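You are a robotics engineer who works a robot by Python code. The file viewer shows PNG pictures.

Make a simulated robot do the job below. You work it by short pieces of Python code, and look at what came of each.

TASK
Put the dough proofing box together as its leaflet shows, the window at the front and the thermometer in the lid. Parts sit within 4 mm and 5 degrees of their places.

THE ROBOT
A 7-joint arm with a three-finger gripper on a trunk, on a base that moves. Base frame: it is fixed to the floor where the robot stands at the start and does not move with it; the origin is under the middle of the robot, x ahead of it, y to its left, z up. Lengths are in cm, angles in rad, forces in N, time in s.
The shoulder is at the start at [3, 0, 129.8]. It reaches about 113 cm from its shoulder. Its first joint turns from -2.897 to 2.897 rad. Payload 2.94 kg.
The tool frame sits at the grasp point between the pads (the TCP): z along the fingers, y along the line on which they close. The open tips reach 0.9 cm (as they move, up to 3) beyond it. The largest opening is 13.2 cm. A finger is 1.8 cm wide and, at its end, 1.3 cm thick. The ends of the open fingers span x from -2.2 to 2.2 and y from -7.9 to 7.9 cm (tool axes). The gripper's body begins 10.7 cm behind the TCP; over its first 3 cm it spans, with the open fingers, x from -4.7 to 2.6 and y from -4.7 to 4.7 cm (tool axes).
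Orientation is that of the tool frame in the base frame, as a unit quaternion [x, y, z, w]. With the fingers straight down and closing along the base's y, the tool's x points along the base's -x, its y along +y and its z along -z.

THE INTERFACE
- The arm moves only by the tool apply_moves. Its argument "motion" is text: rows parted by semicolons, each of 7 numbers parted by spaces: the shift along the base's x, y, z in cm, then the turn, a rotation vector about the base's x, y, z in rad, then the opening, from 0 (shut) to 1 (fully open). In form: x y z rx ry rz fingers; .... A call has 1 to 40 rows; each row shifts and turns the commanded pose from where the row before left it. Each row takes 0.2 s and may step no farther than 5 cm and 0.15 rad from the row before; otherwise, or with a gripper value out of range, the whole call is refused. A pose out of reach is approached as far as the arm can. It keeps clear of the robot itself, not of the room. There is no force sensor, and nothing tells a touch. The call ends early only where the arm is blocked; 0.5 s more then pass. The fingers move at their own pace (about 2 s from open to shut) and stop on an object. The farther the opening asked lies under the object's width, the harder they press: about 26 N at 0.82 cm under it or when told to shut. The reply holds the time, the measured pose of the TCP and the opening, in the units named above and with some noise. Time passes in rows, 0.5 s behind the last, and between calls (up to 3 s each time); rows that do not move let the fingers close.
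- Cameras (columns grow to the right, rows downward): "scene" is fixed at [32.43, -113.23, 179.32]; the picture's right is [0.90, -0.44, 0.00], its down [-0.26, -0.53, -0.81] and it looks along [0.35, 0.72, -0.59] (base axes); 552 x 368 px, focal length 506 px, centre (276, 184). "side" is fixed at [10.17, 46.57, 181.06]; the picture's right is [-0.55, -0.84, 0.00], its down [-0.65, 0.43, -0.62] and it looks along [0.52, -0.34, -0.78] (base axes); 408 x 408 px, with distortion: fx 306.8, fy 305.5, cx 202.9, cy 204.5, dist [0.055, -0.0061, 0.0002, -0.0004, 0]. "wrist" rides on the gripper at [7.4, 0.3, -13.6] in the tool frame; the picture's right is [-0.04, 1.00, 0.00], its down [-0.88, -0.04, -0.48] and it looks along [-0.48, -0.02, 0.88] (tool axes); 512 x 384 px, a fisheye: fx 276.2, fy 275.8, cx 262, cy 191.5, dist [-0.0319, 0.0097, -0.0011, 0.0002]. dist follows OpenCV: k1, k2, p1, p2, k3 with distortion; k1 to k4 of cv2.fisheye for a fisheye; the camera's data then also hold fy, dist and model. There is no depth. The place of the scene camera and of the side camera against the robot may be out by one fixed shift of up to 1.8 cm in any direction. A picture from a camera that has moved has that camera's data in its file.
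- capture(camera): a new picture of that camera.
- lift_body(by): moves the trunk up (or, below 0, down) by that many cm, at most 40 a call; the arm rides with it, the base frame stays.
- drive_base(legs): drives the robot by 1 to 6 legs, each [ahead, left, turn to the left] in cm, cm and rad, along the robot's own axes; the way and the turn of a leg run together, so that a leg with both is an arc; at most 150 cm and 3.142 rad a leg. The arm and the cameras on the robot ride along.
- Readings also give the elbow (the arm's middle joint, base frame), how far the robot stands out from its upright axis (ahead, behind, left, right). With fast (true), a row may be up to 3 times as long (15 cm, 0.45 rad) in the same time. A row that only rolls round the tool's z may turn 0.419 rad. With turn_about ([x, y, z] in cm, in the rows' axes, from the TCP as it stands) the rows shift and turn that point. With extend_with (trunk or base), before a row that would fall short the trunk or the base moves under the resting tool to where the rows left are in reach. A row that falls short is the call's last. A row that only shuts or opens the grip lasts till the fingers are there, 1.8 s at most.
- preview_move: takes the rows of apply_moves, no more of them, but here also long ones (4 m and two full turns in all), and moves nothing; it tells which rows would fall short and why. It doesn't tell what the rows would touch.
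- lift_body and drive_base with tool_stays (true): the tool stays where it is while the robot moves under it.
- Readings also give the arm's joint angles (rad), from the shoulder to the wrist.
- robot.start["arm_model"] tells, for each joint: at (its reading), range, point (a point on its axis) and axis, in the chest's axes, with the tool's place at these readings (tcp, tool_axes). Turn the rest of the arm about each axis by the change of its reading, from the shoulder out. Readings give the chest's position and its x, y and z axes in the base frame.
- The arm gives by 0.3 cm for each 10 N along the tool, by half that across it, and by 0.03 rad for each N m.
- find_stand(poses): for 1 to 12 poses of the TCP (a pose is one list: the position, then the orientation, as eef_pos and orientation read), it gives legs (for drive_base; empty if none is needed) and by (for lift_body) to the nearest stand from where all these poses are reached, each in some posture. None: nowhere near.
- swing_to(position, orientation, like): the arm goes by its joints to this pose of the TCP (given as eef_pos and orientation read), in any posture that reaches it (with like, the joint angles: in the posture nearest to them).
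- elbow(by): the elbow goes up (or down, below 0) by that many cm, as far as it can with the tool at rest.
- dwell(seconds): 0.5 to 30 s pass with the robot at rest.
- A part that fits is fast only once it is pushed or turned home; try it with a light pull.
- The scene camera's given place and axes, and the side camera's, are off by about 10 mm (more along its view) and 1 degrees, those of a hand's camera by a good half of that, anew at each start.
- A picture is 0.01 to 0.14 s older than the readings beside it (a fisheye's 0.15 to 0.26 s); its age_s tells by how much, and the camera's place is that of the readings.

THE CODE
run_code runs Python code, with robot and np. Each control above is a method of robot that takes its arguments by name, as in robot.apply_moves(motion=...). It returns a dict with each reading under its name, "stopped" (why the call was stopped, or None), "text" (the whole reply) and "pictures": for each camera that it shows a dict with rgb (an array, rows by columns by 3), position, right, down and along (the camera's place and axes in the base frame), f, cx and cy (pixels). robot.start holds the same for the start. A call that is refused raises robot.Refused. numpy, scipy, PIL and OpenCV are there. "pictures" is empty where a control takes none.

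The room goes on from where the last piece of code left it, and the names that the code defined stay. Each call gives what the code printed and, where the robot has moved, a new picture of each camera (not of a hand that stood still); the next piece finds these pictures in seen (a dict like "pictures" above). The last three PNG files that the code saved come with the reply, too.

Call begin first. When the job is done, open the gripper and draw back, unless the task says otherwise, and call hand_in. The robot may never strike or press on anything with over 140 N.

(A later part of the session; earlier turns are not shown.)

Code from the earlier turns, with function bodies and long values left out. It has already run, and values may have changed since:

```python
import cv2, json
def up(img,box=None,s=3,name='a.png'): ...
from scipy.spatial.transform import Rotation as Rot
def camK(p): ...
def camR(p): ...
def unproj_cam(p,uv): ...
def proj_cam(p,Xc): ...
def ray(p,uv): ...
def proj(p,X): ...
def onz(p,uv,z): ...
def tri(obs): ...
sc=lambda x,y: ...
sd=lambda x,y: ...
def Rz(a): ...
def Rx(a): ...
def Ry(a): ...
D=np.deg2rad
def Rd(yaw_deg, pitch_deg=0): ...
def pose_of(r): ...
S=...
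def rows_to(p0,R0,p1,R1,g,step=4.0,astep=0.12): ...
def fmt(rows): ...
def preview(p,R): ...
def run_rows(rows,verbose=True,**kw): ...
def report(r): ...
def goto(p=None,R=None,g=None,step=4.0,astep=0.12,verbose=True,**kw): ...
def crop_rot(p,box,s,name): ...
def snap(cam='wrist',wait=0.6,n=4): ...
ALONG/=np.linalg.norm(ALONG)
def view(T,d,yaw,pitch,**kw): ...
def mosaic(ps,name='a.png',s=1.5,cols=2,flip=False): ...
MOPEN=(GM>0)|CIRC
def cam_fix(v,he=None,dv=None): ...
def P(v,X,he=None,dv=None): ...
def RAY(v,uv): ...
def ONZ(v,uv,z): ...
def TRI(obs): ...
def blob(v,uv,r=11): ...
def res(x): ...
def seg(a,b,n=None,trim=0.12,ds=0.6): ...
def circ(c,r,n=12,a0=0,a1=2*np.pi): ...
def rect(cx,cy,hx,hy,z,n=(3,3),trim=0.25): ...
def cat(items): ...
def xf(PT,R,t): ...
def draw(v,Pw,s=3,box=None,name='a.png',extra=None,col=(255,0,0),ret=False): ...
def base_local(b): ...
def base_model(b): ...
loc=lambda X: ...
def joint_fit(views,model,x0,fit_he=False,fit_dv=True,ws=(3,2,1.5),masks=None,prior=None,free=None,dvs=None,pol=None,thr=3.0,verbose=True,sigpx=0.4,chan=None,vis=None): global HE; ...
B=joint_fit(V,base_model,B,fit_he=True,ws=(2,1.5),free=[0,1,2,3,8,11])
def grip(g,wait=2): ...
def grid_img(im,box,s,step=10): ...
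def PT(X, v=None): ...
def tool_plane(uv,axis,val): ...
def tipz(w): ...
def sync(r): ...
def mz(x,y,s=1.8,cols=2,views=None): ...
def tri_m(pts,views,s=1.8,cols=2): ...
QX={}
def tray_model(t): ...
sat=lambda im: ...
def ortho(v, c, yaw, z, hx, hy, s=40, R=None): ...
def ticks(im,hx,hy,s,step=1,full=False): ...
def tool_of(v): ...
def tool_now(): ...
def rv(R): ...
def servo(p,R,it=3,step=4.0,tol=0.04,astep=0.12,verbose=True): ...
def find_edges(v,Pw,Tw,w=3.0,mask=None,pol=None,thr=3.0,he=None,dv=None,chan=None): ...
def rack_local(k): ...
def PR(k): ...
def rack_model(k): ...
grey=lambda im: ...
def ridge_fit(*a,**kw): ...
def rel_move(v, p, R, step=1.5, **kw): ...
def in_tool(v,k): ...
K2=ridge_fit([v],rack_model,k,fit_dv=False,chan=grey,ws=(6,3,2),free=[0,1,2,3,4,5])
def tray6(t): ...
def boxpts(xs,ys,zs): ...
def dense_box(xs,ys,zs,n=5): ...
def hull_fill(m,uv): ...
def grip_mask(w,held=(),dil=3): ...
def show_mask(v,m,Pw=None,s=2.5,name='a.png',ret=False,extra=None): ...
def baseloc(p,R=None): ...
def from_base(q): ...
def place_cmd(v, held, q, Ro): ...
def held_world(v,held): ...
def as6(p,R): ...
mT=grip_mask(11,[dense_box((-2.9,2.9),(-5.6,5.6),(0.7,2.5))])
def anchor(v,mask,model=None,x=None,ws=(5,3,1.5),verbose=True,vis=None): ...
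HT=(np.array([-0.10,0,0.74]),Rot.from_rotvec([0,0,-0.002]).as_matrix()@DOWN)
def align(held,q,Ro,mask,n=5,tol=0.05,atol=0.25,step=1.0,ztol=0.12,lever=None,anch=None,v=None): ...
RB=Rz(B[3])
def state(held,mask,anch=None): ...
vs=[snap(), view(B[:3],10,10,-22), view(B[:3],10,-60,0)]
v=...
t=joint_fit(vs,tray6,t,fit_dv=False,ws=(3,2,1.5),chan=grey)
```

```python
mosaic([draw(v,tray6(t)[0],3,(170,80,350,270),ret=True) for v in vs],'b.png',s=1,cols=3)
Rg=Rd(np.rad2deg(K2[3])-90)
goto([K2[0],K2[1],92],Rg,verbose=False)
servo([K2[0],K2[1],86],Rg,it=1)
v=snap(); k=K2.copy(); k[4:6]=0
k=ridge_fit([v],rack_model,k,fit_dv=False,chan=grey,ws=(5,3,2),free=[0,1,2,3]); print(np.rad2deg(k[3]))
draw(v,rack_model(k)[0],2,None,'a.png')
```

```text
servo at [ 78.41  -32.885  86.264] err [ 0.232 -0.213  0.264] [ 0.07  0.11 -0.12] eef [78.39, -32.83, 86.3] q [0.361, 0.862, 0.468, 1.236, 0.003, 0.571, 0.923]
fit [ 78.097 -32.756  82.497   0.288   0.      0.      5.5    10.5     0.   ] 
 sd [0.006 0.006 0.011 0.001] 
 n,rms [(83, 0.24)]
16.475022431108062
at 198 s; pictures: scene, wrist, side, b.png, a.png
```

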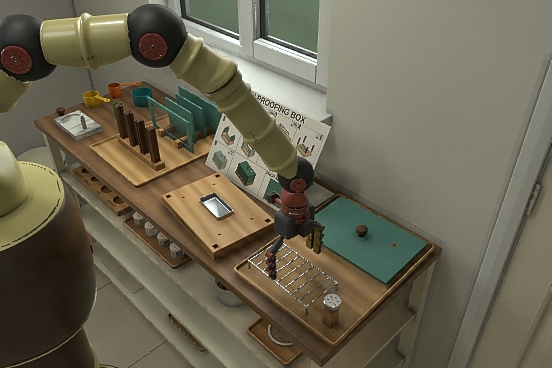

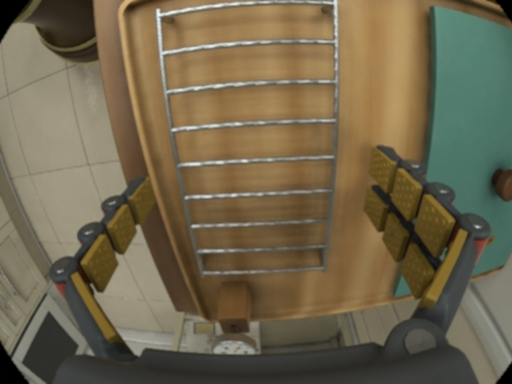

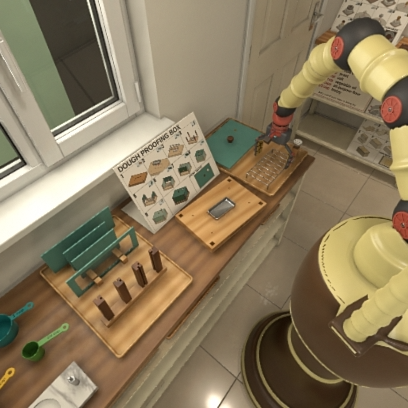

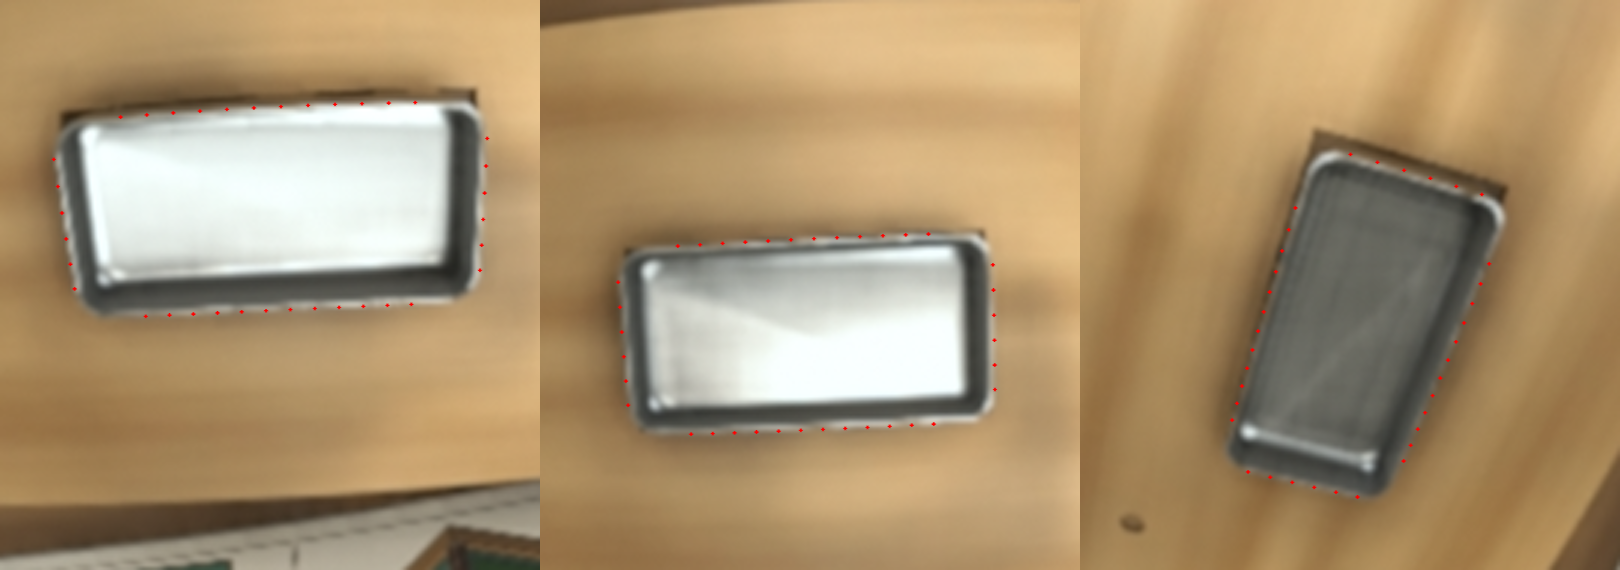

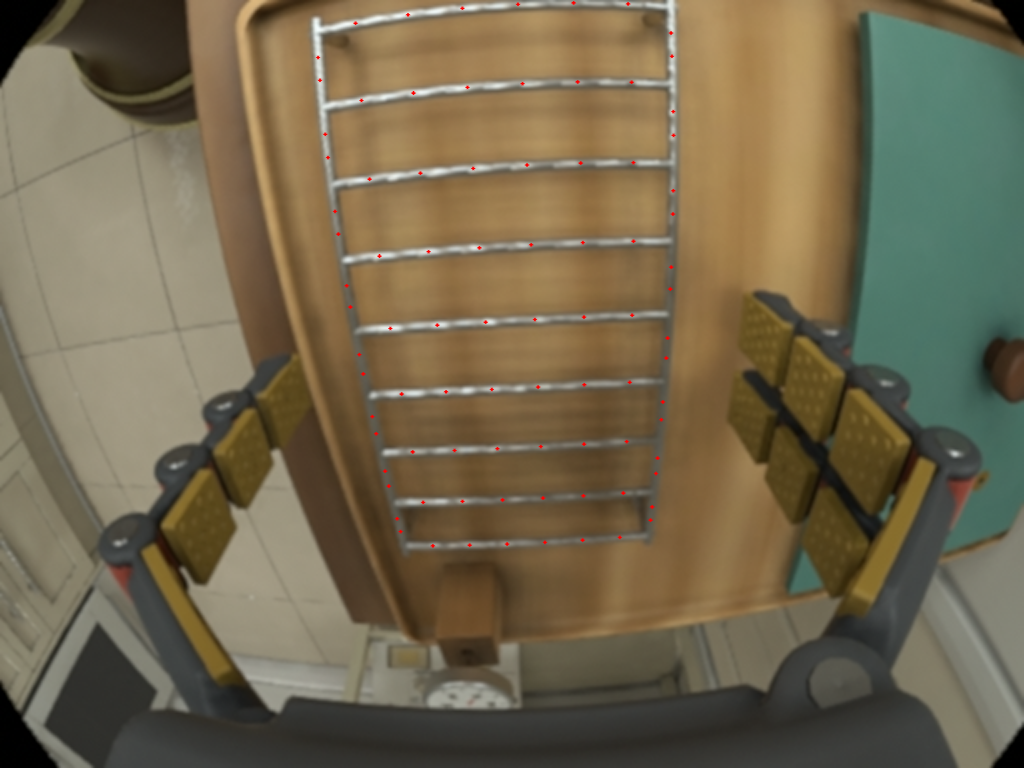

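```python
rel_move(v,k[:3]+[0,0,0.7],Rd(np.rad2deg(k[3])-90),verbose=False)
v=snap()
k=ridge_fit([v],rack_model,k,fit_dv=False,chan=grey,ws=(5,3,2),free=[0,1,2,3,4,5],verbose=False); q=in_tool(v,k); print(q)
if np.linalg.norm(q[0]-[0,0,0.7])>0.2:
    rel_move(v,k[:3]+[0,0,0.7],Rd(np.rad2deg(k[3])-90),verbose=False); v=snap()
    k=ridge_fit([v],rack_model,k,fit_dv=False,chan=grey,ws=(5,3,2),free=[0,1,2,3,4,5],verbose=False); q=in_tool(v,k); print(q)
r=grip(10.3/13.2,4); report(r)
goto(S['p']+[0,0,2],step=1,verbose=False); goto(S['p']+[-1,2,6],step=2,verbose=False)
goto([72,-15,91.5],Rd(-77),step=3,verbose=False)
goto(from_base([0,0,7.5]),Rd(np.rad2deg(B[3])-90),step=3)
v=snap()
HK=(np.array([q[0][0],0,0.75]),q[1])
k=np.r_[as6(*held_world(v,HK)),5.5,10.5,0]
mG=grip_mask(11.3,dil=1)
k=ridge_fit([v],rack_model,k,fit_dv=False,chan=grey,ws=(4,3,2),free=[0,1,2,3,4,5],masks=[mG]); HK=in_tool(v,k); print(HK)
def legs(k): return xf(cat([seg((sx*5.5,sy*10.5,0),(sx*5.5,sy*10.5,-2.85),4,0) for sx in(-1,1) for sy in(-1,1)]),PR(k),k[:3])
draw(v,np.vstack([rack_model(k)[0],legs(k)[0]]),3,None,'a.png')
```

```text
(array([-0.141, -0.284,  0.561]), array([[ 0.001,  1.   , -0.003],
       [ 1.   , -0.001, -0.003],
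       [-0.003, -0.003, -1.   ]]))
(array([-0.099,  0.008,  0.666]), array([[ 0.001,  1.   , -0.004],
       [ 1.   , -0.001, -0.003],
       [-0.003, -0.004, -1.   ]]))
t 202.5 pos [ 78.1  -32.77  83.18] err [-0.076 -0.217  0.217] rot err deg [ 0.03  0.03 -0.22] open 11.34 q [0.36, 0.909, 0.482, 1.211, 0.003, 0.532, 0.923]
t 208.7 pos [70.04  0.1  90.53] err [-0.112  0.094  0.538] rot err deg [-0.16 -0.01 -0.09] open 11.34 q [-0.176, 0.567, 0.614, 1.567, -0.002, 0.384, 1.58]
fit [70.111  0.159 89.805  0.172  0.001 -0.002  5.5   10.5    0.   ] 
 sd [0.009 0.006 0.011 0.001 0.003 0.001] 
 n,rms [(76, 0.28)]
(array([-0.076,  0.032,  0.71 ]), array([[-0.001,  1.   ,  0.   ],
       [ 1.   ,  0.001,  0.003],
       [ 0.003,  0.   , -1.   ]]))
at 209 s; pictures: scene, wrist, side, a.png
```

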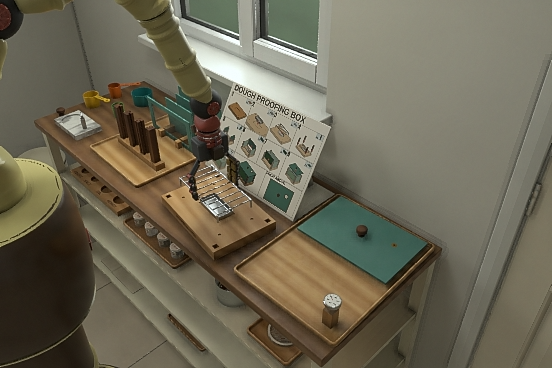

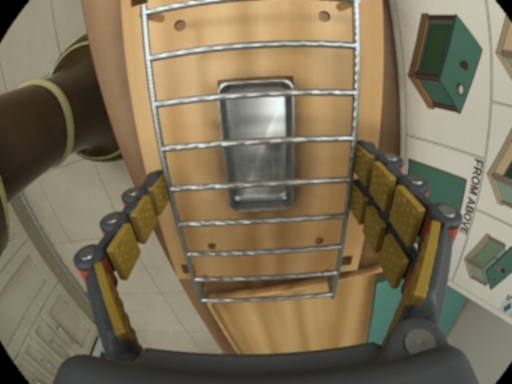

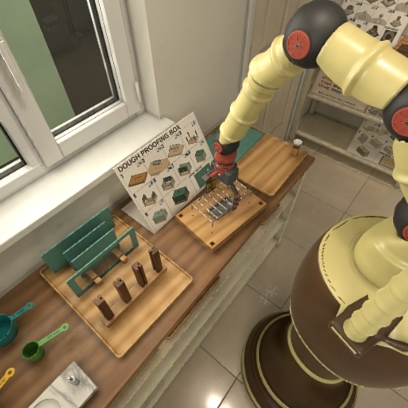

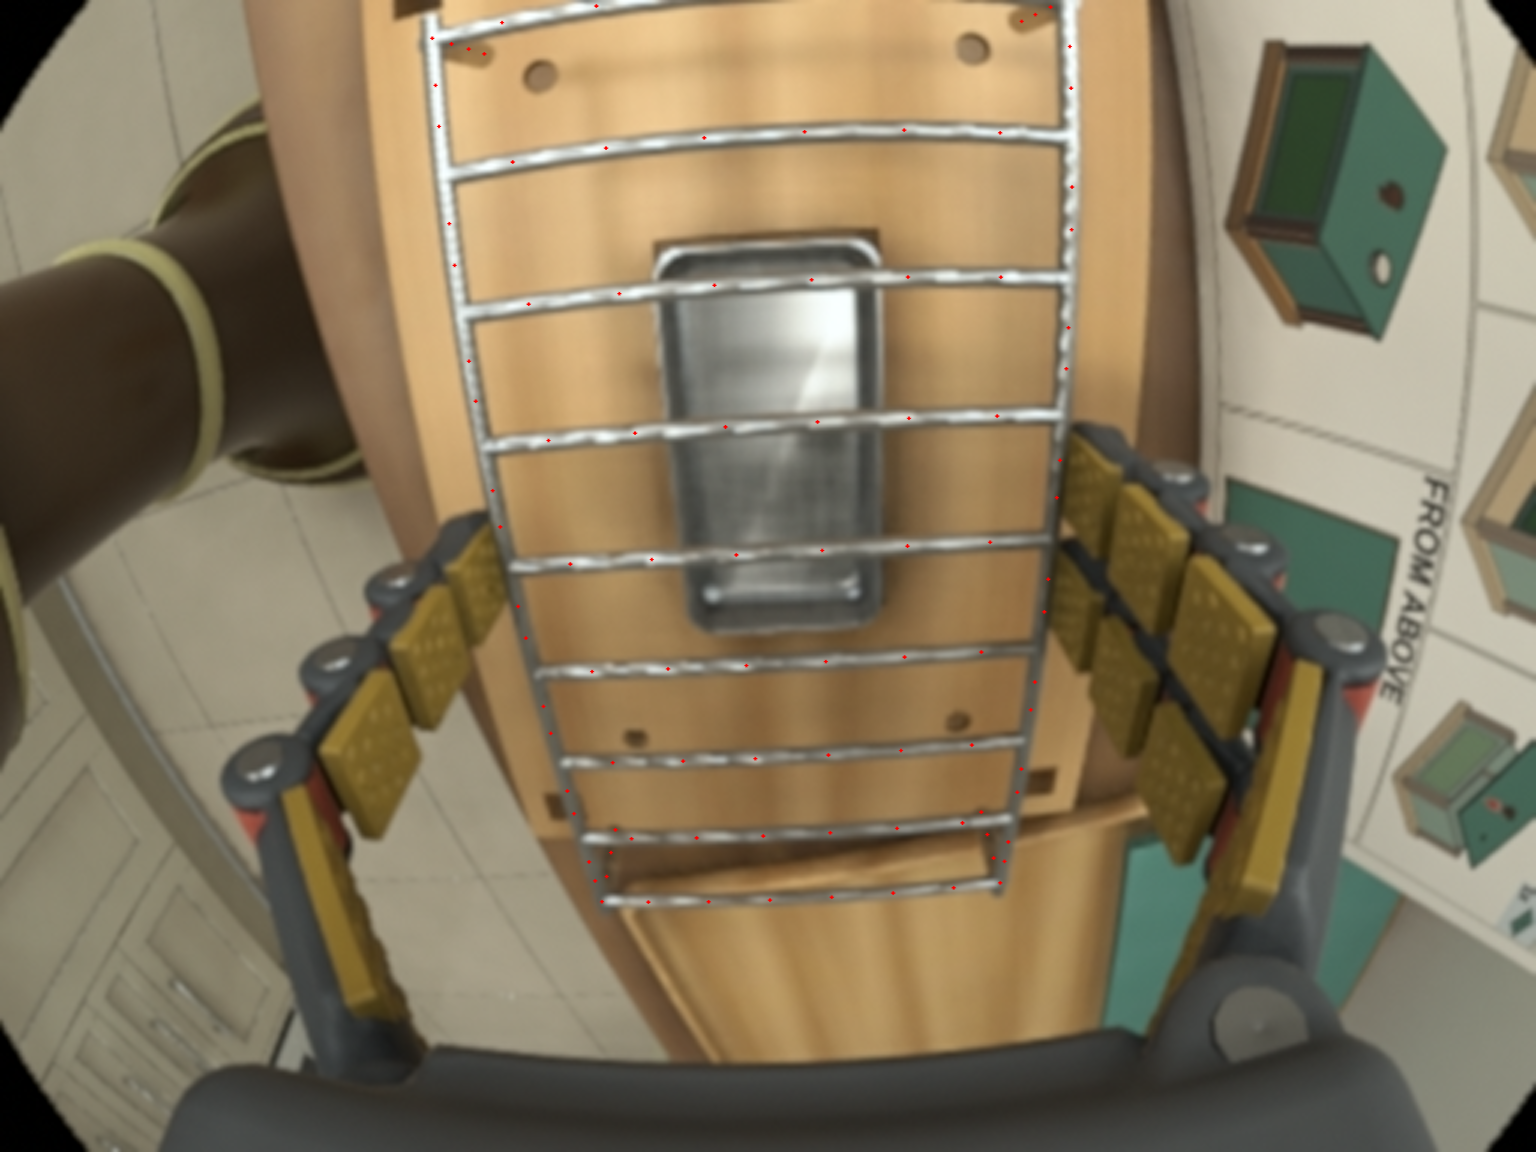

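```python
def line_mask(segs,held,th):
    m=np.zeros((384,512),np.uint8)
    for a,b in segs:
        X=np.linspace(a,b,15)@held[1].T+held[0]
        cv2.polylines(m,[np.round(PT(X)).astype(np.int32)],False,1,th)
    return m>0
rsegs=[((sx*5.5,-10.9,0),(sx*5.5,10.9,0)) for sx in(-1,1)]+[((-5.5,10.5*(j/4-1),0),(5.5,10.5*(j/4-1),0)) for j in range(9)]+[((sx*5.5,sy*10.5,0),(sx*5.5,sy*10.5,-2.85)) for sx in(-1,1) for sy in(-1,1)]
mK=grip_mask(11.3)|line_mask(rsegs,HK,11)
def align(held,q,Ro,mask,n=5,tol=0.05,atol=(0.45,0.45,0.3),step=1.0,ztol=0.12,anch=None,v=None,gain=0.8,again=0.55,about=None):
    q=np.array(q,float); atol=np.array(atol)*np.ones(3)
    for i in range(n+1):
        if v is None or i>0:
            v=snap(); (anch or anchor)(v,mask,verbose=False)
        p,R=held_world(v,held); e=baseloc(p)-q; ea=np.rad2deg(RB.T@rv(R@Ro.T))
        print(' align',i,'err',e.round(3),ea.round(2),'dv',v['dv'][:3].round(2))
        if (np.abs(e[:2]).max()<tol and abs(e[2])<ztol and np.all(np.abs(ea)<atol)) or i==n: break
        ca=np.where(np.abs(ea)<atol*0.8,0,np.where(np.abs(ea)>0.8,ea-np.sign(ea)*0.25,ea*again))
        ce=np.where(np.abs(e)>0.3,e,e*gain)
        dR=Rot.from_rotvec(-RB@D(ca)).as_matrix()
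        pc,Rc=tool_of(v)
        pn=p-RB@ce+dR@(pc-p)
        r=rel_move(v,pn,dR@Rc,step=step,verbose=False)
        if r['stopped']: break
    return v
v=align(HK,[0,0,3.25],RB,mK,n=6)
k=np.r_[as6(*held_world(v,HK)),5.5,10.5,0]
show_mask(v,mK,np.vstack([base_model(B)[0]]),3,extra=P(v,legs(k)[0]))
```

```text
align 0 err [-0.027  0.073  4.044] [-0.02  0.05 -0.19] dv [-0.   -0.08 -0.02]
 align 1 err [-0.127  0.018 -0.001] [-0.12  0.15 -0.16] dv [-0.1   0.05  0.01]
 align 2 err [-0.08   0.015 -0.117] [-0.1   0.12 -0.16] dv [ 0.04  0.04 -0.  ]
 align 3 err [ 0.025 -0.016 -0.047] [-0.14  0.12 -0.16] dv [-0.05  0.11  0.08]
at 215 s; pictures: scene, wrist, side, a.png
```

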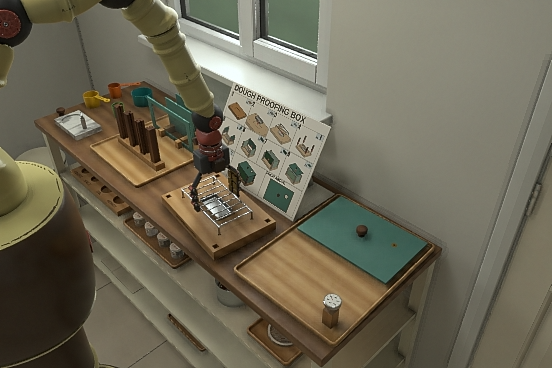

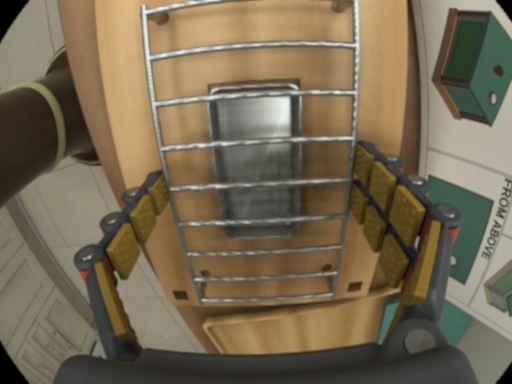

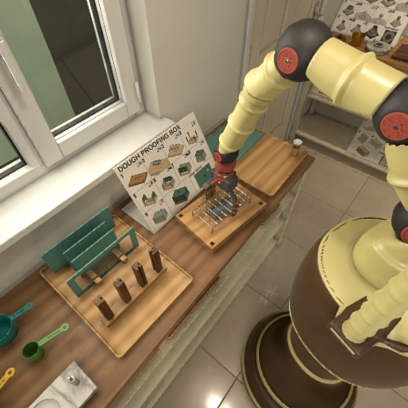

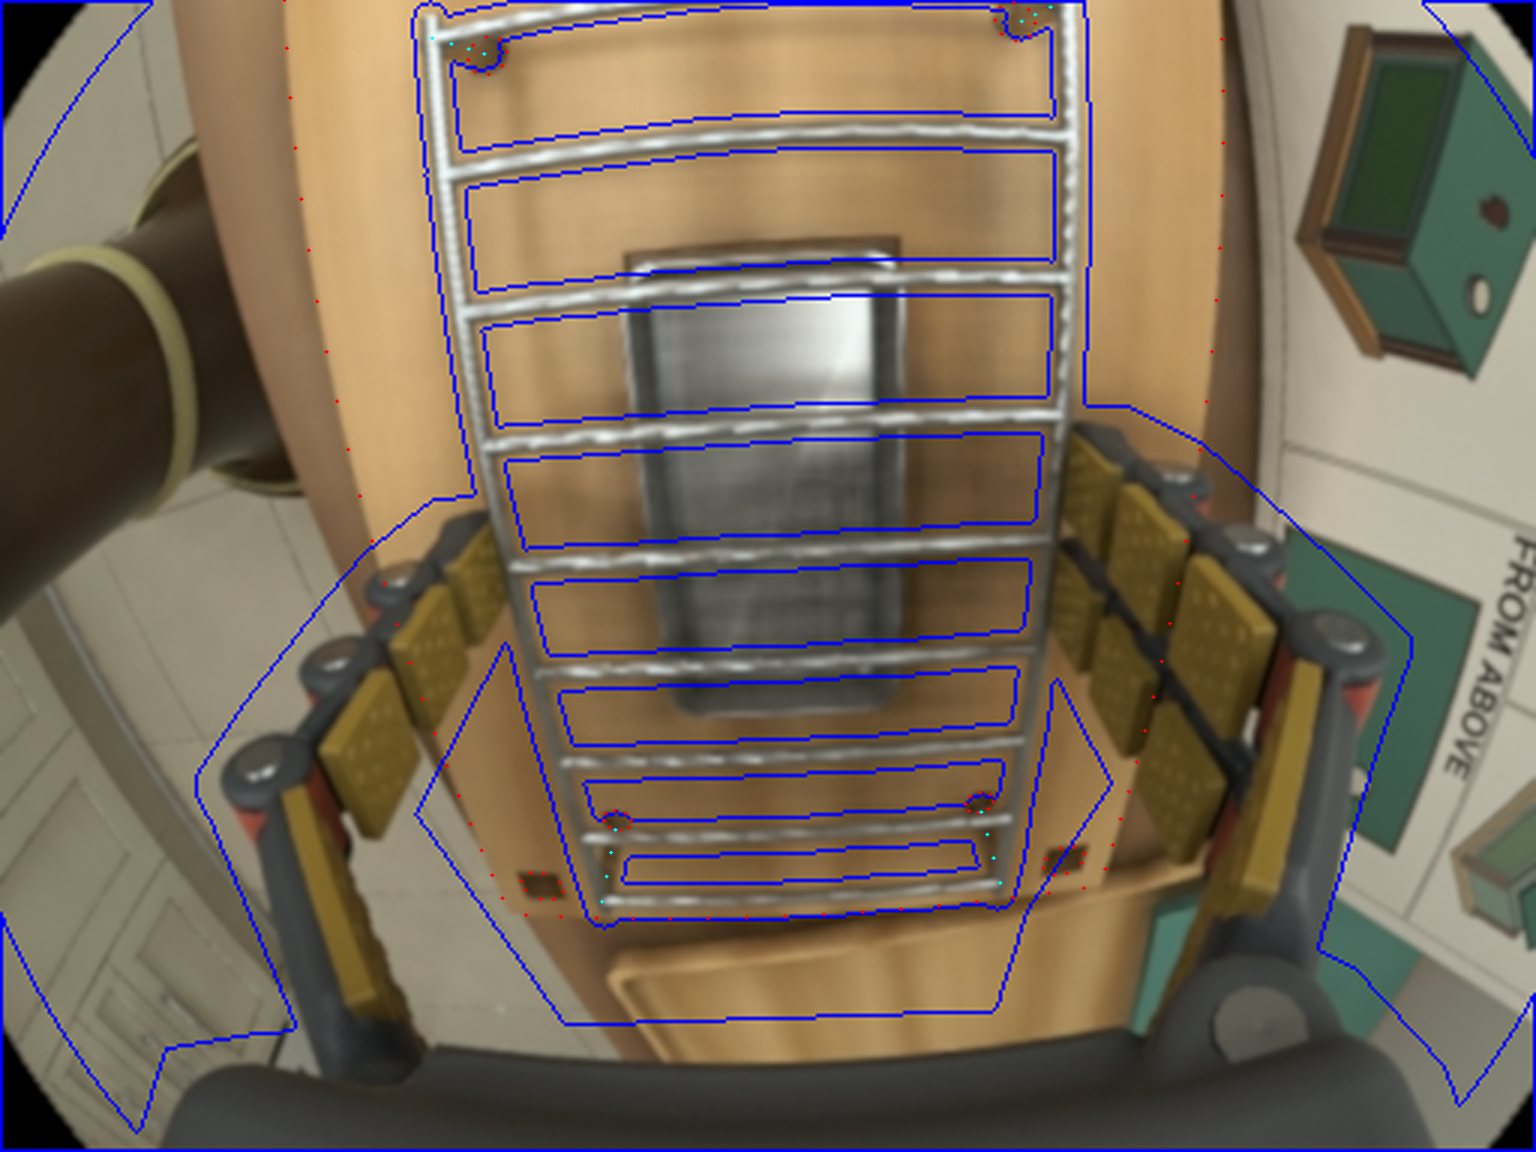

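```python
def rack_state():
    v=state(HK,mK); k=np.r_[as6(*held_world(v,HK)),5.5,10.5,0]
    k=ridge_fit([v],rack_model,k,fit_dv=False,chan=grey,ws=(4,3,2),free=[0,1,2,3,4,5],masks=[mG],verbose=False)
    print('   rack',*[a.round(2) for a in baseloc(k[:3],PR(k))],'in tool',in_tool(v,k)[0].round(2)); return v,k
for dz in(-0.3,-0.3,-0.25):
    goto(S['p']+[0,0,dz],step=0.2,verbose=False); v,k=rack_state()
draw(v,None,4,(120,0,390,320),'a.png')
```

```text
held at [-0.013 -0.017  2.833] [-0.14  0.09 -0.15] cmd z 85.74 eef [70.04, -0.08, 85.96] open 11.34 dv [ 0.06  0.14 -0.04]
   rack [-0.02 -0.01  2.84] [-0.13  0.07 -0.15] in tool [-0.07  0.03  0.71]
 held at [ 0.081 -0.045  2.58 ] [-0.13  0.19 -0.18] cmd z 85.44 eef [70.05, -0.02, 85.77] open 11.34 dv [0.01 0.1  0.01]
   rack [ 0.08 -0.04  2.58] [-0.12  0.16 -0.18] in tool [-0.07  0.03  0.71]
 held at [ 0.04  -0.067  2.502] [-0.17  0.   -0.03] cmd z 85.19 eef [70.04, -0.15, 85.78] open 11.34 dv [0.05 0.06 0.09]
   rack [ 0.03 -0.06  2.52] [-0.08  0.   -0.07] in tool [-0.07  0.02  0.69]
at 219 s; pictures: scene, wrist, side, a.png
```

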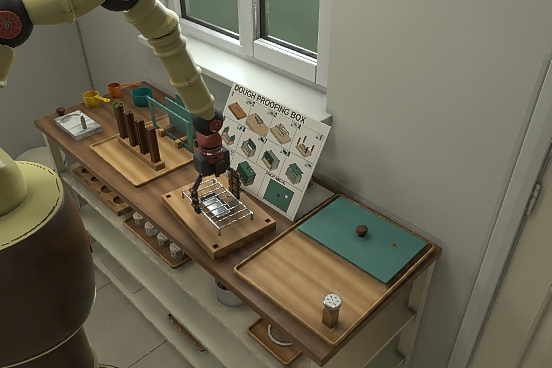

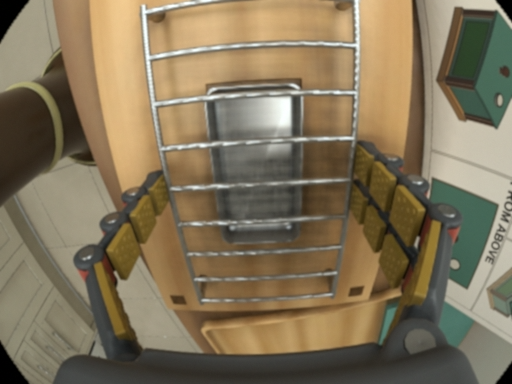

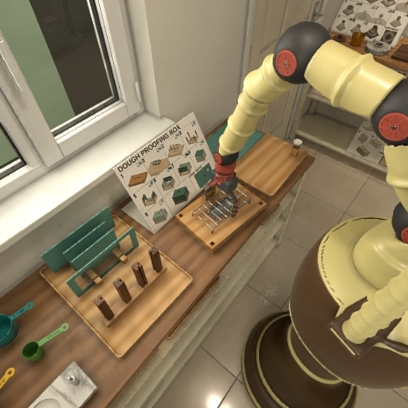

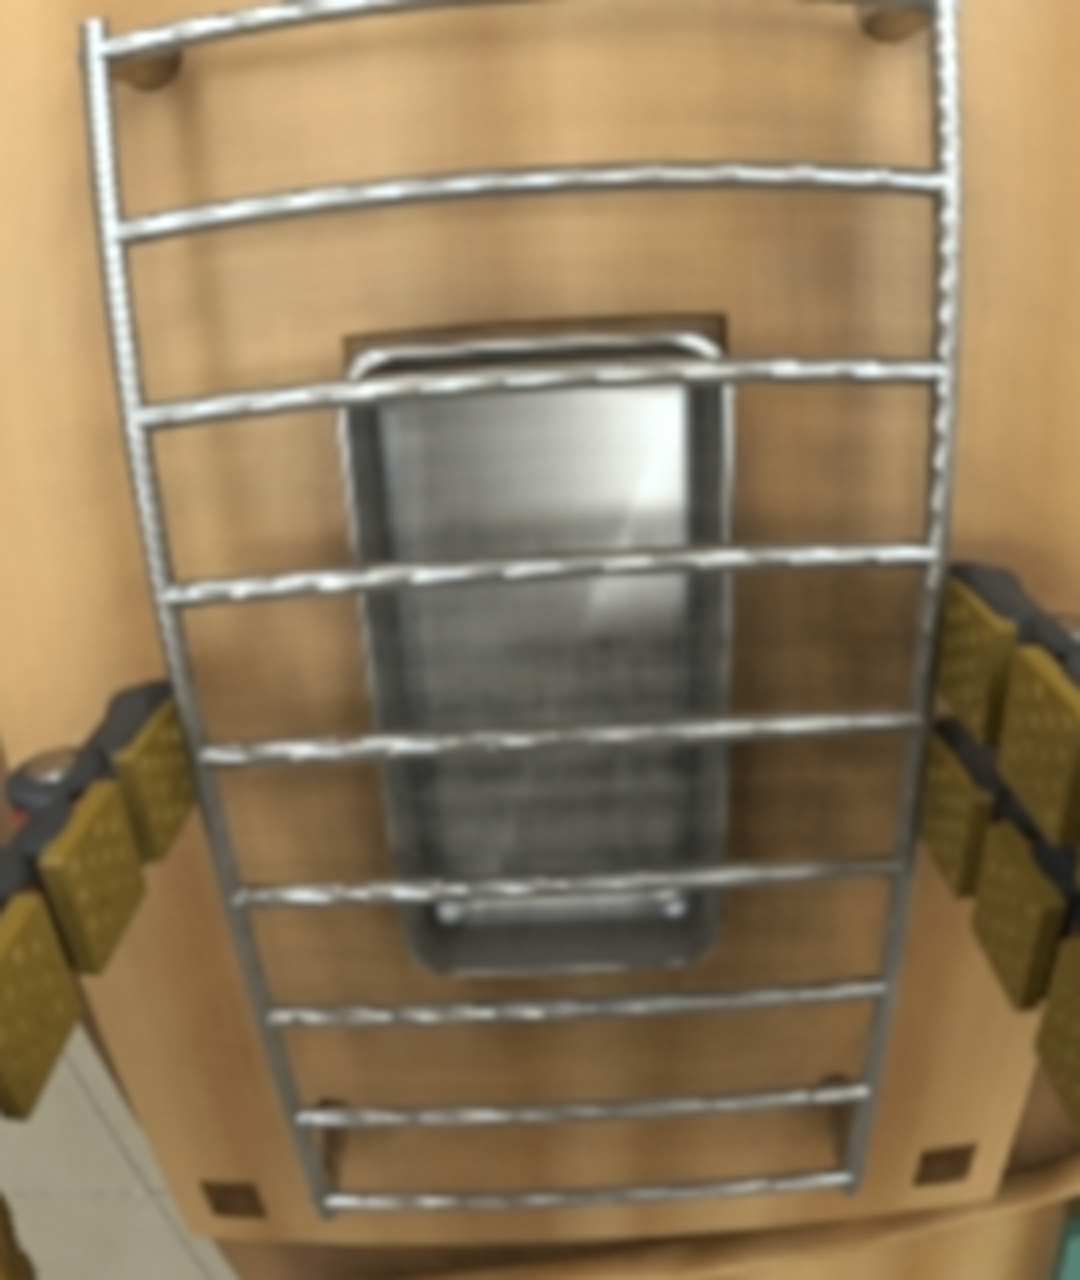

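```python
goto(S['p']+[0,0,-0.3],step=0.15,verbose=False); v,k=rack_state()
goto(S['p']+[0,0,0.45],step=0.2,verbose=False)
grip(1.0,2)
goto(S['p']+[0,0,7],step=1.5,verbose=False)
vs=[view(B[:3],10,10,12), view(B[:3],12,10,-22)]
for v in vs: anchor(v,MOPEN)
k=ridge_fit(vs,rack_model,k,fit_dv=False,chan=grey,ws=(4,3,2),free=[0,1,2,3,4,5],verbose=False); print(baseloc(k[:3],PR(k)))
up(vs[0]['rgb'],(110,90,410,260),5,'a.png')
```

```text
held at [ 0.011 -0.115  2.475] [-0.11 -0.09 -0.02] cmd z 84.89 eef [70.04, -0.16, 85.76] open 11.34 dv [0.01 0.   0.09]
   rack [-0.   -0.1   2.51] [-0.04 -0.05 -0.08] in tool [-0.06  0.02  0.67]
t 227.6 pos [63.38 -1.06 90.4 ] err [-0.368 -0.14   0.284] rot err deg [0.21 0.04 0.06] open 13.18 q [-0.178, 0.325, 0.833, 1.775, -0.59, -0.005, 0.595]
t 230.1 pos [68.47  0.2  94.59] err [-0.342  0.187  0.173] rot err deg [-0.03 -0.01  0.06] open 13.16 q [-0.182, 1.021, -0.194, 1.796, 0.005, 0.895, 0.005]
anchor dv [ 0.02  0.03 -0.08] [ 0.05 -0.05 -0.03] n 124 mad 0.14
anchor dv [0.01 0.06 0.01] [ 0.04  0.04 -0.  ] n 122 mad 0.13
(array([-0.049, -0.112,  2.501]), array([ 0.19 , -0.027, -0.27 ]))
at 231 s; pictures: scene, wrist, side, a.png
```

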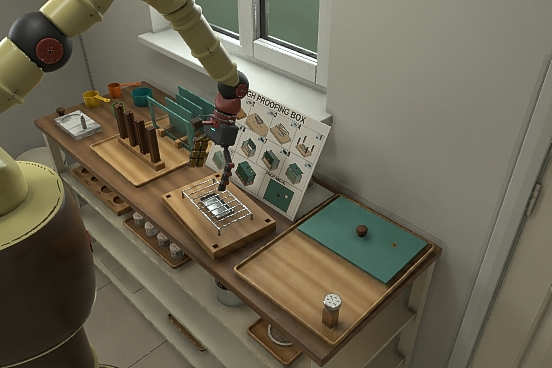

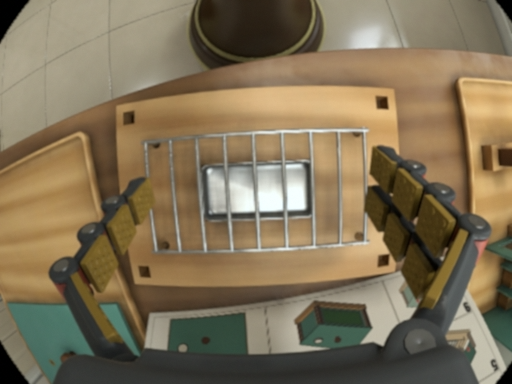

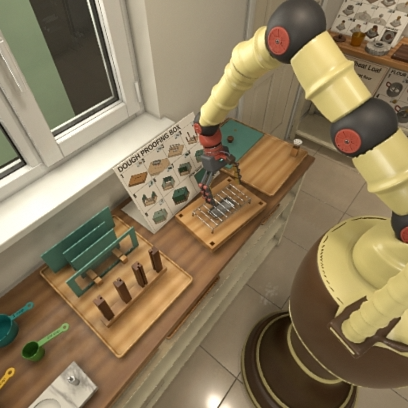

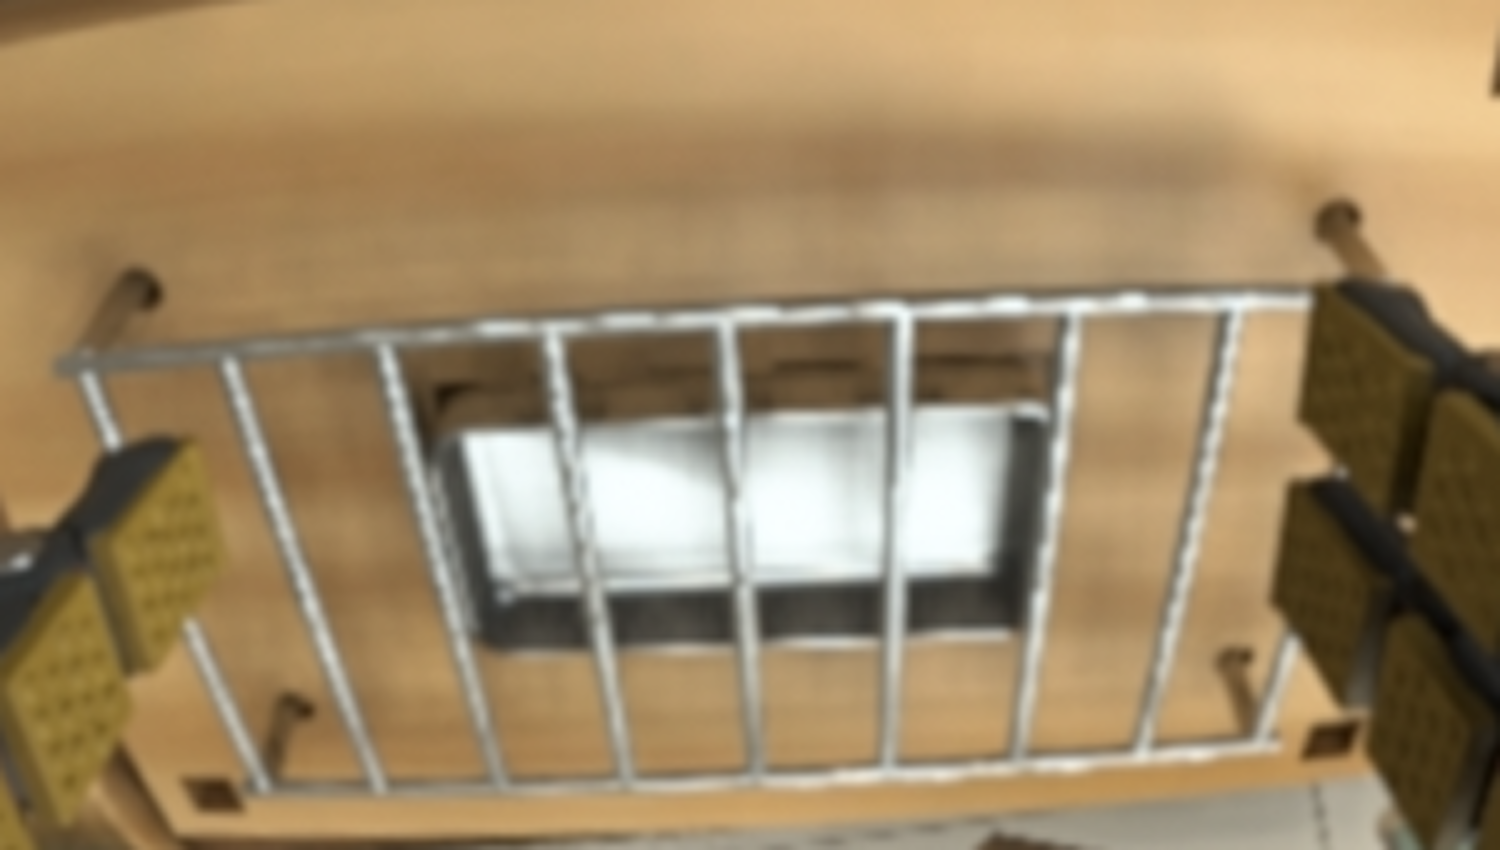

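```python
goto([62,0,108],Rd(10,0),verbose=False)
r=robot.drive_base(legs=[[-5,17.6,0]]); print(r['text']); sync(r)
T2=np.array([58.,42,92])
U=[]
for d,yaw,pitch in [(13,18,-25),(13,18,5),(14,-72,-8),(14,108,-8)]:
    U.append(view(T2,d,yaw,pitch))
mosaic(U,s=1.8)
```

```text
t: 234.9
eef_pos: [56.7, 17.22, 108.55]
orientation: [-0.084, 0.996, -0.002, -0.001]
opening: 13.2
joint angles: [-0.206, 0.496, -0.159, 2.29, -0.005, 0.511, 0.038]
elbow: [32.59, 12.03, 169.44]
trunk travel left (down, up): [-36.4, 17.6]
robot x, y, heading: [8.1, 7.54, -0.001]
stands out: [54.4, 28.4, 27.9, 27.0]
chest position: [8.81, 8.03, 129.94]
chest axes: [[1.0, -0.0013, -0.004], [0.0013, 1.0, -0.0024], [0.004, 0.0024, 1.0]]
t 237.6 pos [ 57.52  42.   104.54] err [ 0.314 -0.016 -0.436] rot err deg [-0.06 -0.09  0.29] open 13.2 q [-0.588, 0.935, -0.18, 1.635, 0.124, 1.171, 0.195]
t 240.3 pos [ 51.35  39.99 102.73] err [ 0.219 -0.052 -0.132] rot err deg [ 0.25  0.05 -0.03] open 13.2 q [-0.695, 0.59, -0.045, 2.166, -0.084, 0.344, 0.457]
t 244.3 pos [ 56.95  46.6  104.88] err [ 0.185 -0.107 -0.247] rot err deg [0.02 0.21 0.04] open 13.2 q [-0.649, 0.689, -0.068, 1.904, 0.246, 0.581, 1.698]
t 248.1 pos [ 57.79  43.07 104.59] err [-1.445  5.777 -0.537] rot err deg [  0.22   0.03 113.72] open 13.2 q [-0.646, 0.613, -0.021, 1.995, 0.04, 0.414, 3.023]
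at 249 s; pictures: scene, wrist, side, a.png
```

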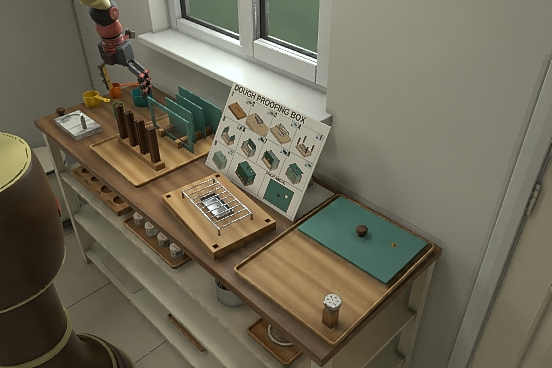

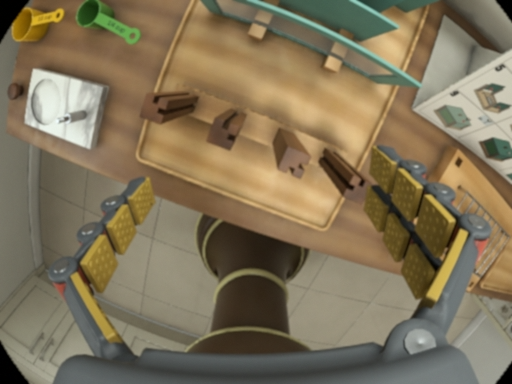

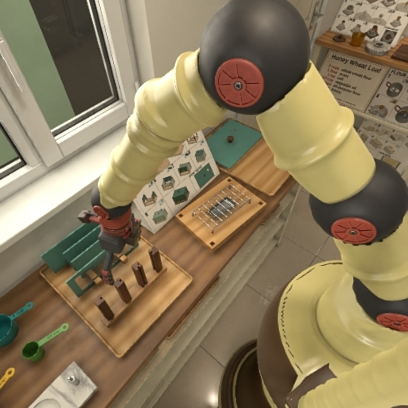

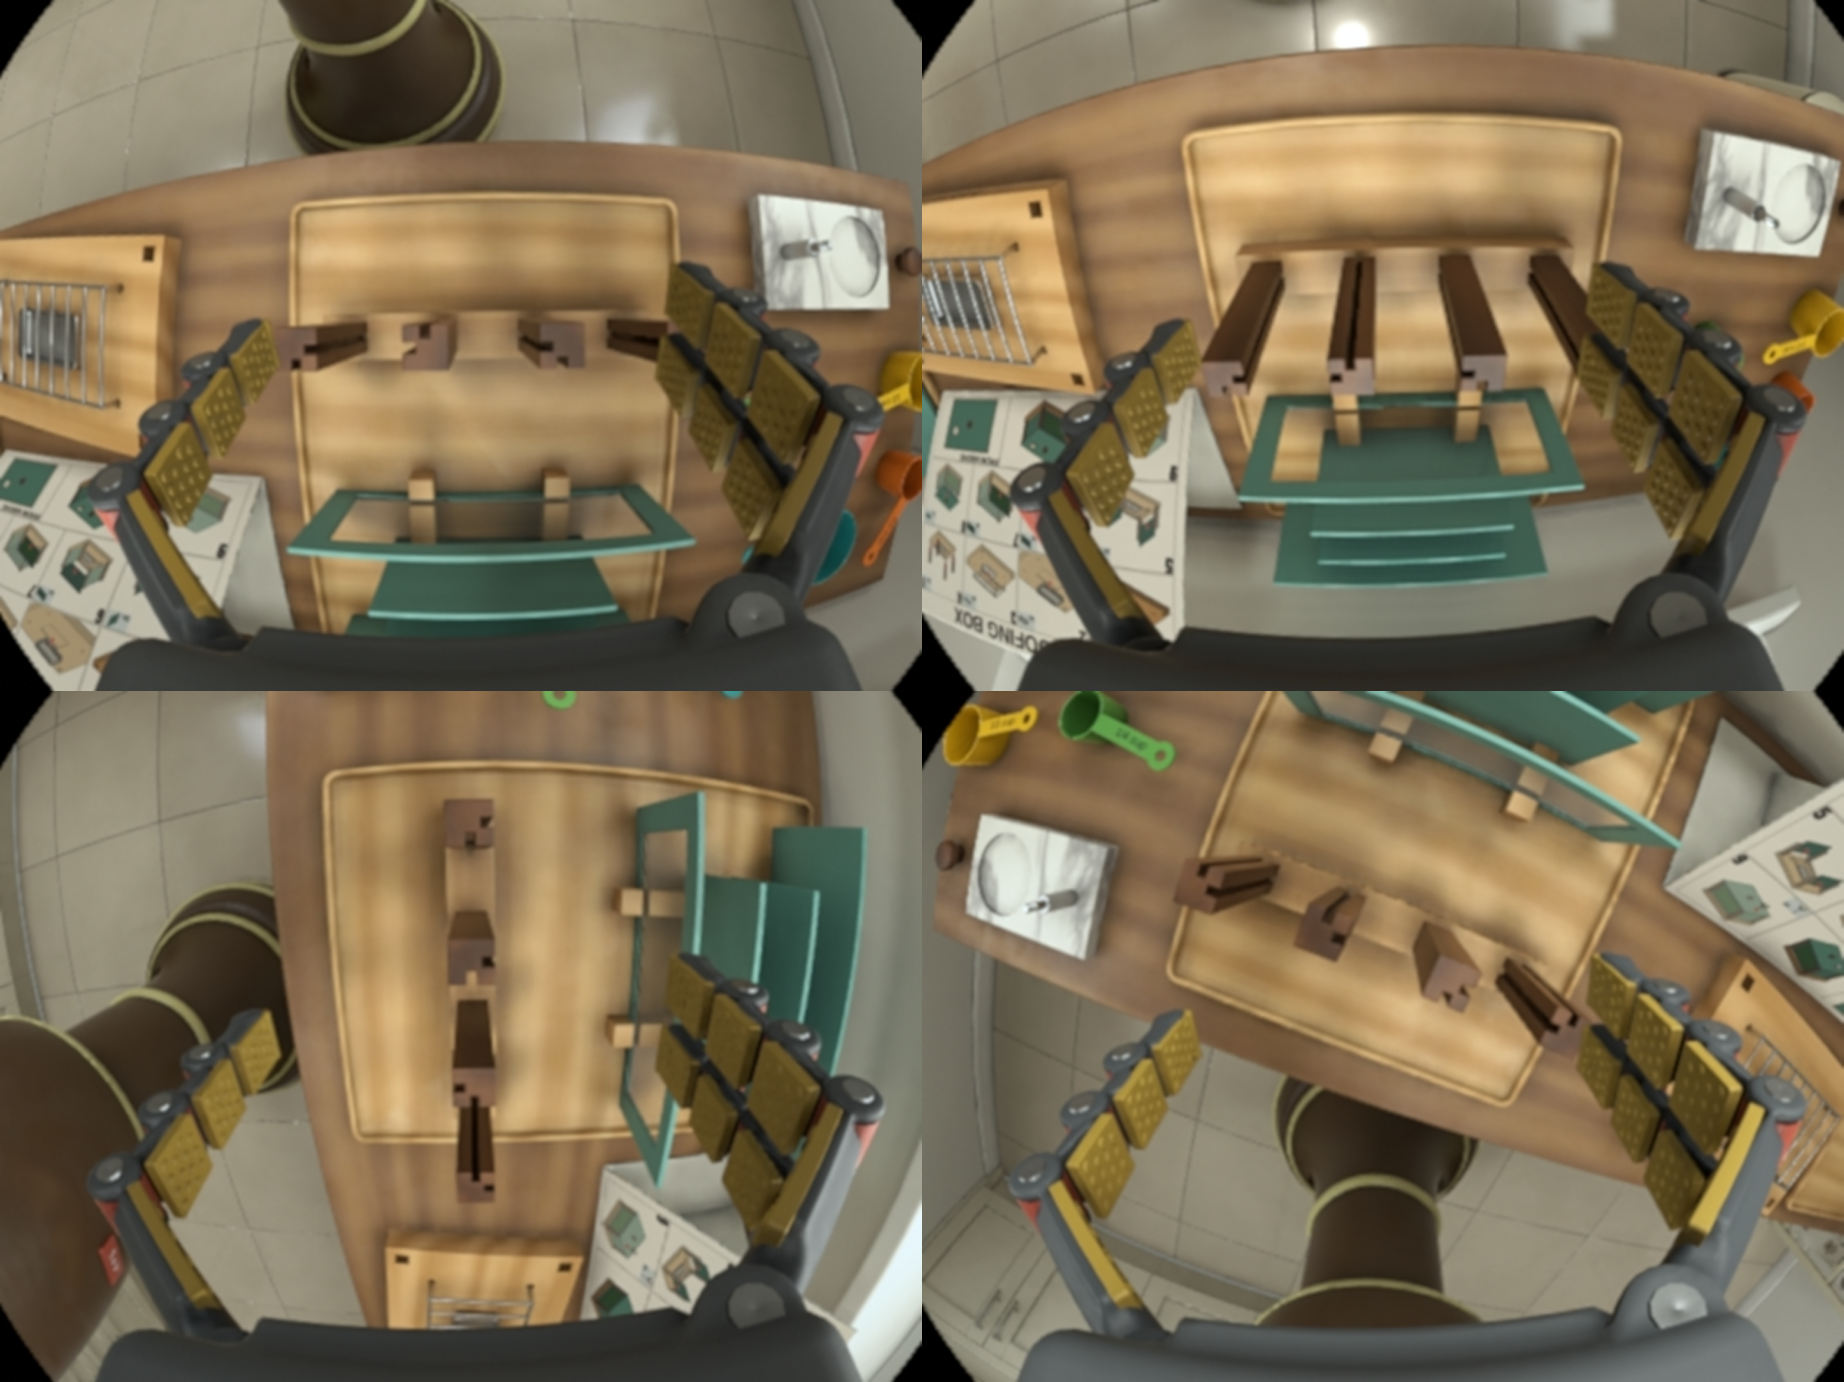

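```python
print(S['last']['text'])
sync(S['last'])
def run_rows(rows,verbose=True,**kw):
    r=None
    for i in range(0,len(rows),40):
        ch=rows[i:i+40]
        r=robot.apply_moves(motion=fmt(ch),**kw)
        for q in ch:
            S['p']=S['p']+np.array(q[:3]); S['R']=Rot.from_rotvec(q[3:6]).as_matrix()@S['R']; S['g']=q[6]
        S['last']=r
        p,R=pose_of(r)
        off=np.linalg.norm(p-S['p'])>2.5 or np.linalg.norm(rv(R@S['R'].T))>0.07 or 'short' in r['text']
        if r['stopped'] or off:
            print('STOPPED/SHORT',r['stopped']); print(r['text'])
            S['p'],S['R']=p,R
            raise RuntimeError('move did not finish')
    if verbose: report(r)
    return r
def yaw_of(R): return np.rad2deg(np.arctan2(-R[1,0],-R[0,0]))
def goyaw(p,yaw,pitch=0,step=4.0,verbose=False,g=None):
    # turn by the way that keeps the wrist within its range (yaw is taken as unwrapped about 0)
    y0=yaw_of(S['R']); q=S['last']['joint angles']; est=-np.rad2deg(q[0]+q[6]+q[4]*0.8)
    y0=y0+360*round((est-y0)/360)
    n=int(np.ceil(abs(yaw-y0)/120)); p0=S['p'].copy(); p=np.array(p,float)
    for i in range(1,max(n,1)+1):
        f=i/max(n,1); r=goto(p0+(p-p0)*f,Rd(y0+(yaw-y0)*f,pitch*f),g=g,step=step,astep=0.14,verbose=verbose)
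    return r
def view(T,d,yaw,pitch,**kw):
    R=Rd(yaw,pitch); p=np.array(T,float)-d*(R@ALONG)
    goyaw(p,yaw,pitch); return snap()
Q={'p1':[(1225,377),(477,1182)],'p2':[(427,348),(1351,376),(474,1088),(1451,987)],'p3':[(560,346),(1483,372),(471,963),(1323,935)],'p4':[(469,823),(1203,889)],
'winTR':[(290,550),(1240,498),(660,1183),(1680,845)],'winTL':[(694,541),(1583,487),(701,793)],'winBR':[(338,490),(1267,395),(621,1097)],'winBL':[(638,487),(1545,391),(637,810)],
's1TR':[(369,615),(1311,534)],'s1TL':[(616,607),(1513,527),(763,883)],'s2TL':[(1505,555),(816,892)],'bTL':[(1547,574),(864,828)],
'holder':[(1243,254),(356,314)],'holderL':[(1572,249),(612,311)]}
for k,pts in Q.items():
    QX[k],e=tri_m(pts,U); print(k,QX[k],e)
up(U[0]['rgb'],(140,160,390,220),7,'a.png');up(U[1]['rgb'],(140,125,390,230),7,'b.png');up(U[2]['rgb'],(230,50,295,295),6,'c.png')
```

```text
t: 248.7
eef_pos: [57.84, 43.28, 104.73]
orientation: [0.932, 0.355, 0.064, -0.026]
opening: 13.2
joint angles: [-0.646, 0.613, -0.021, 1.995, 0.04, 0.414, 3.023]
elbow: [34.25, 24.79, 164.48]
trunk travel left (down, up): [-36.4, 17.6]
robot x, y, heading: [8.1, 7.52, -0.001]
stands out: [56.3, 28.3, 42.1, 27.0]
chest position: [8.89, 8.11, 129.95]
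chest axes: [[1.0, -0.0015, -0.0043], [0.0014, 1.0, -0.0037], [0.0043, 0.0037, 1.0]]
p1 [61.247 33.35  94.415] [0.1, 0.1]
p2 [59.099 40.074 94.962] [0.08, 0.05, 0.07, 0.11]
p3 [57.167 46.708 94.9  ] [0.11, 0.06, 0.05, 0.09]
p4 [55.176 53.443 94.353] [0.12, 0.12]
winTR [74.602 34.498 92.475] [0.03, 0.05, 0.15, 0.14]
winTL [67.051 59.681 92.818] [0.06, 0.04, 0.03]
winBR [75.488 34.464 78.674] [0.2, 0.19, 0.28]
winBL [67.373 59.731 80.552] [0.12, 0.14, 0.08]
s1TR [77.755 40.513 92.47 ] [0.01, 0.01]
s1TL [72.84  56.236 92.7  ] [0.09, 0.05, 0.05]
s2TL [77.093 57.467 92.773] [0.04, 0.04]
bTL [80.044 63.544 92.795] [0.02, 0.02]
holder [59.435 32.131 82.207] [0.94, 0.94]
holderL [53.092 53.057 83.649] [1.39, 1.39]
at 249 s; pictures: a.png, b.png, c.png
```

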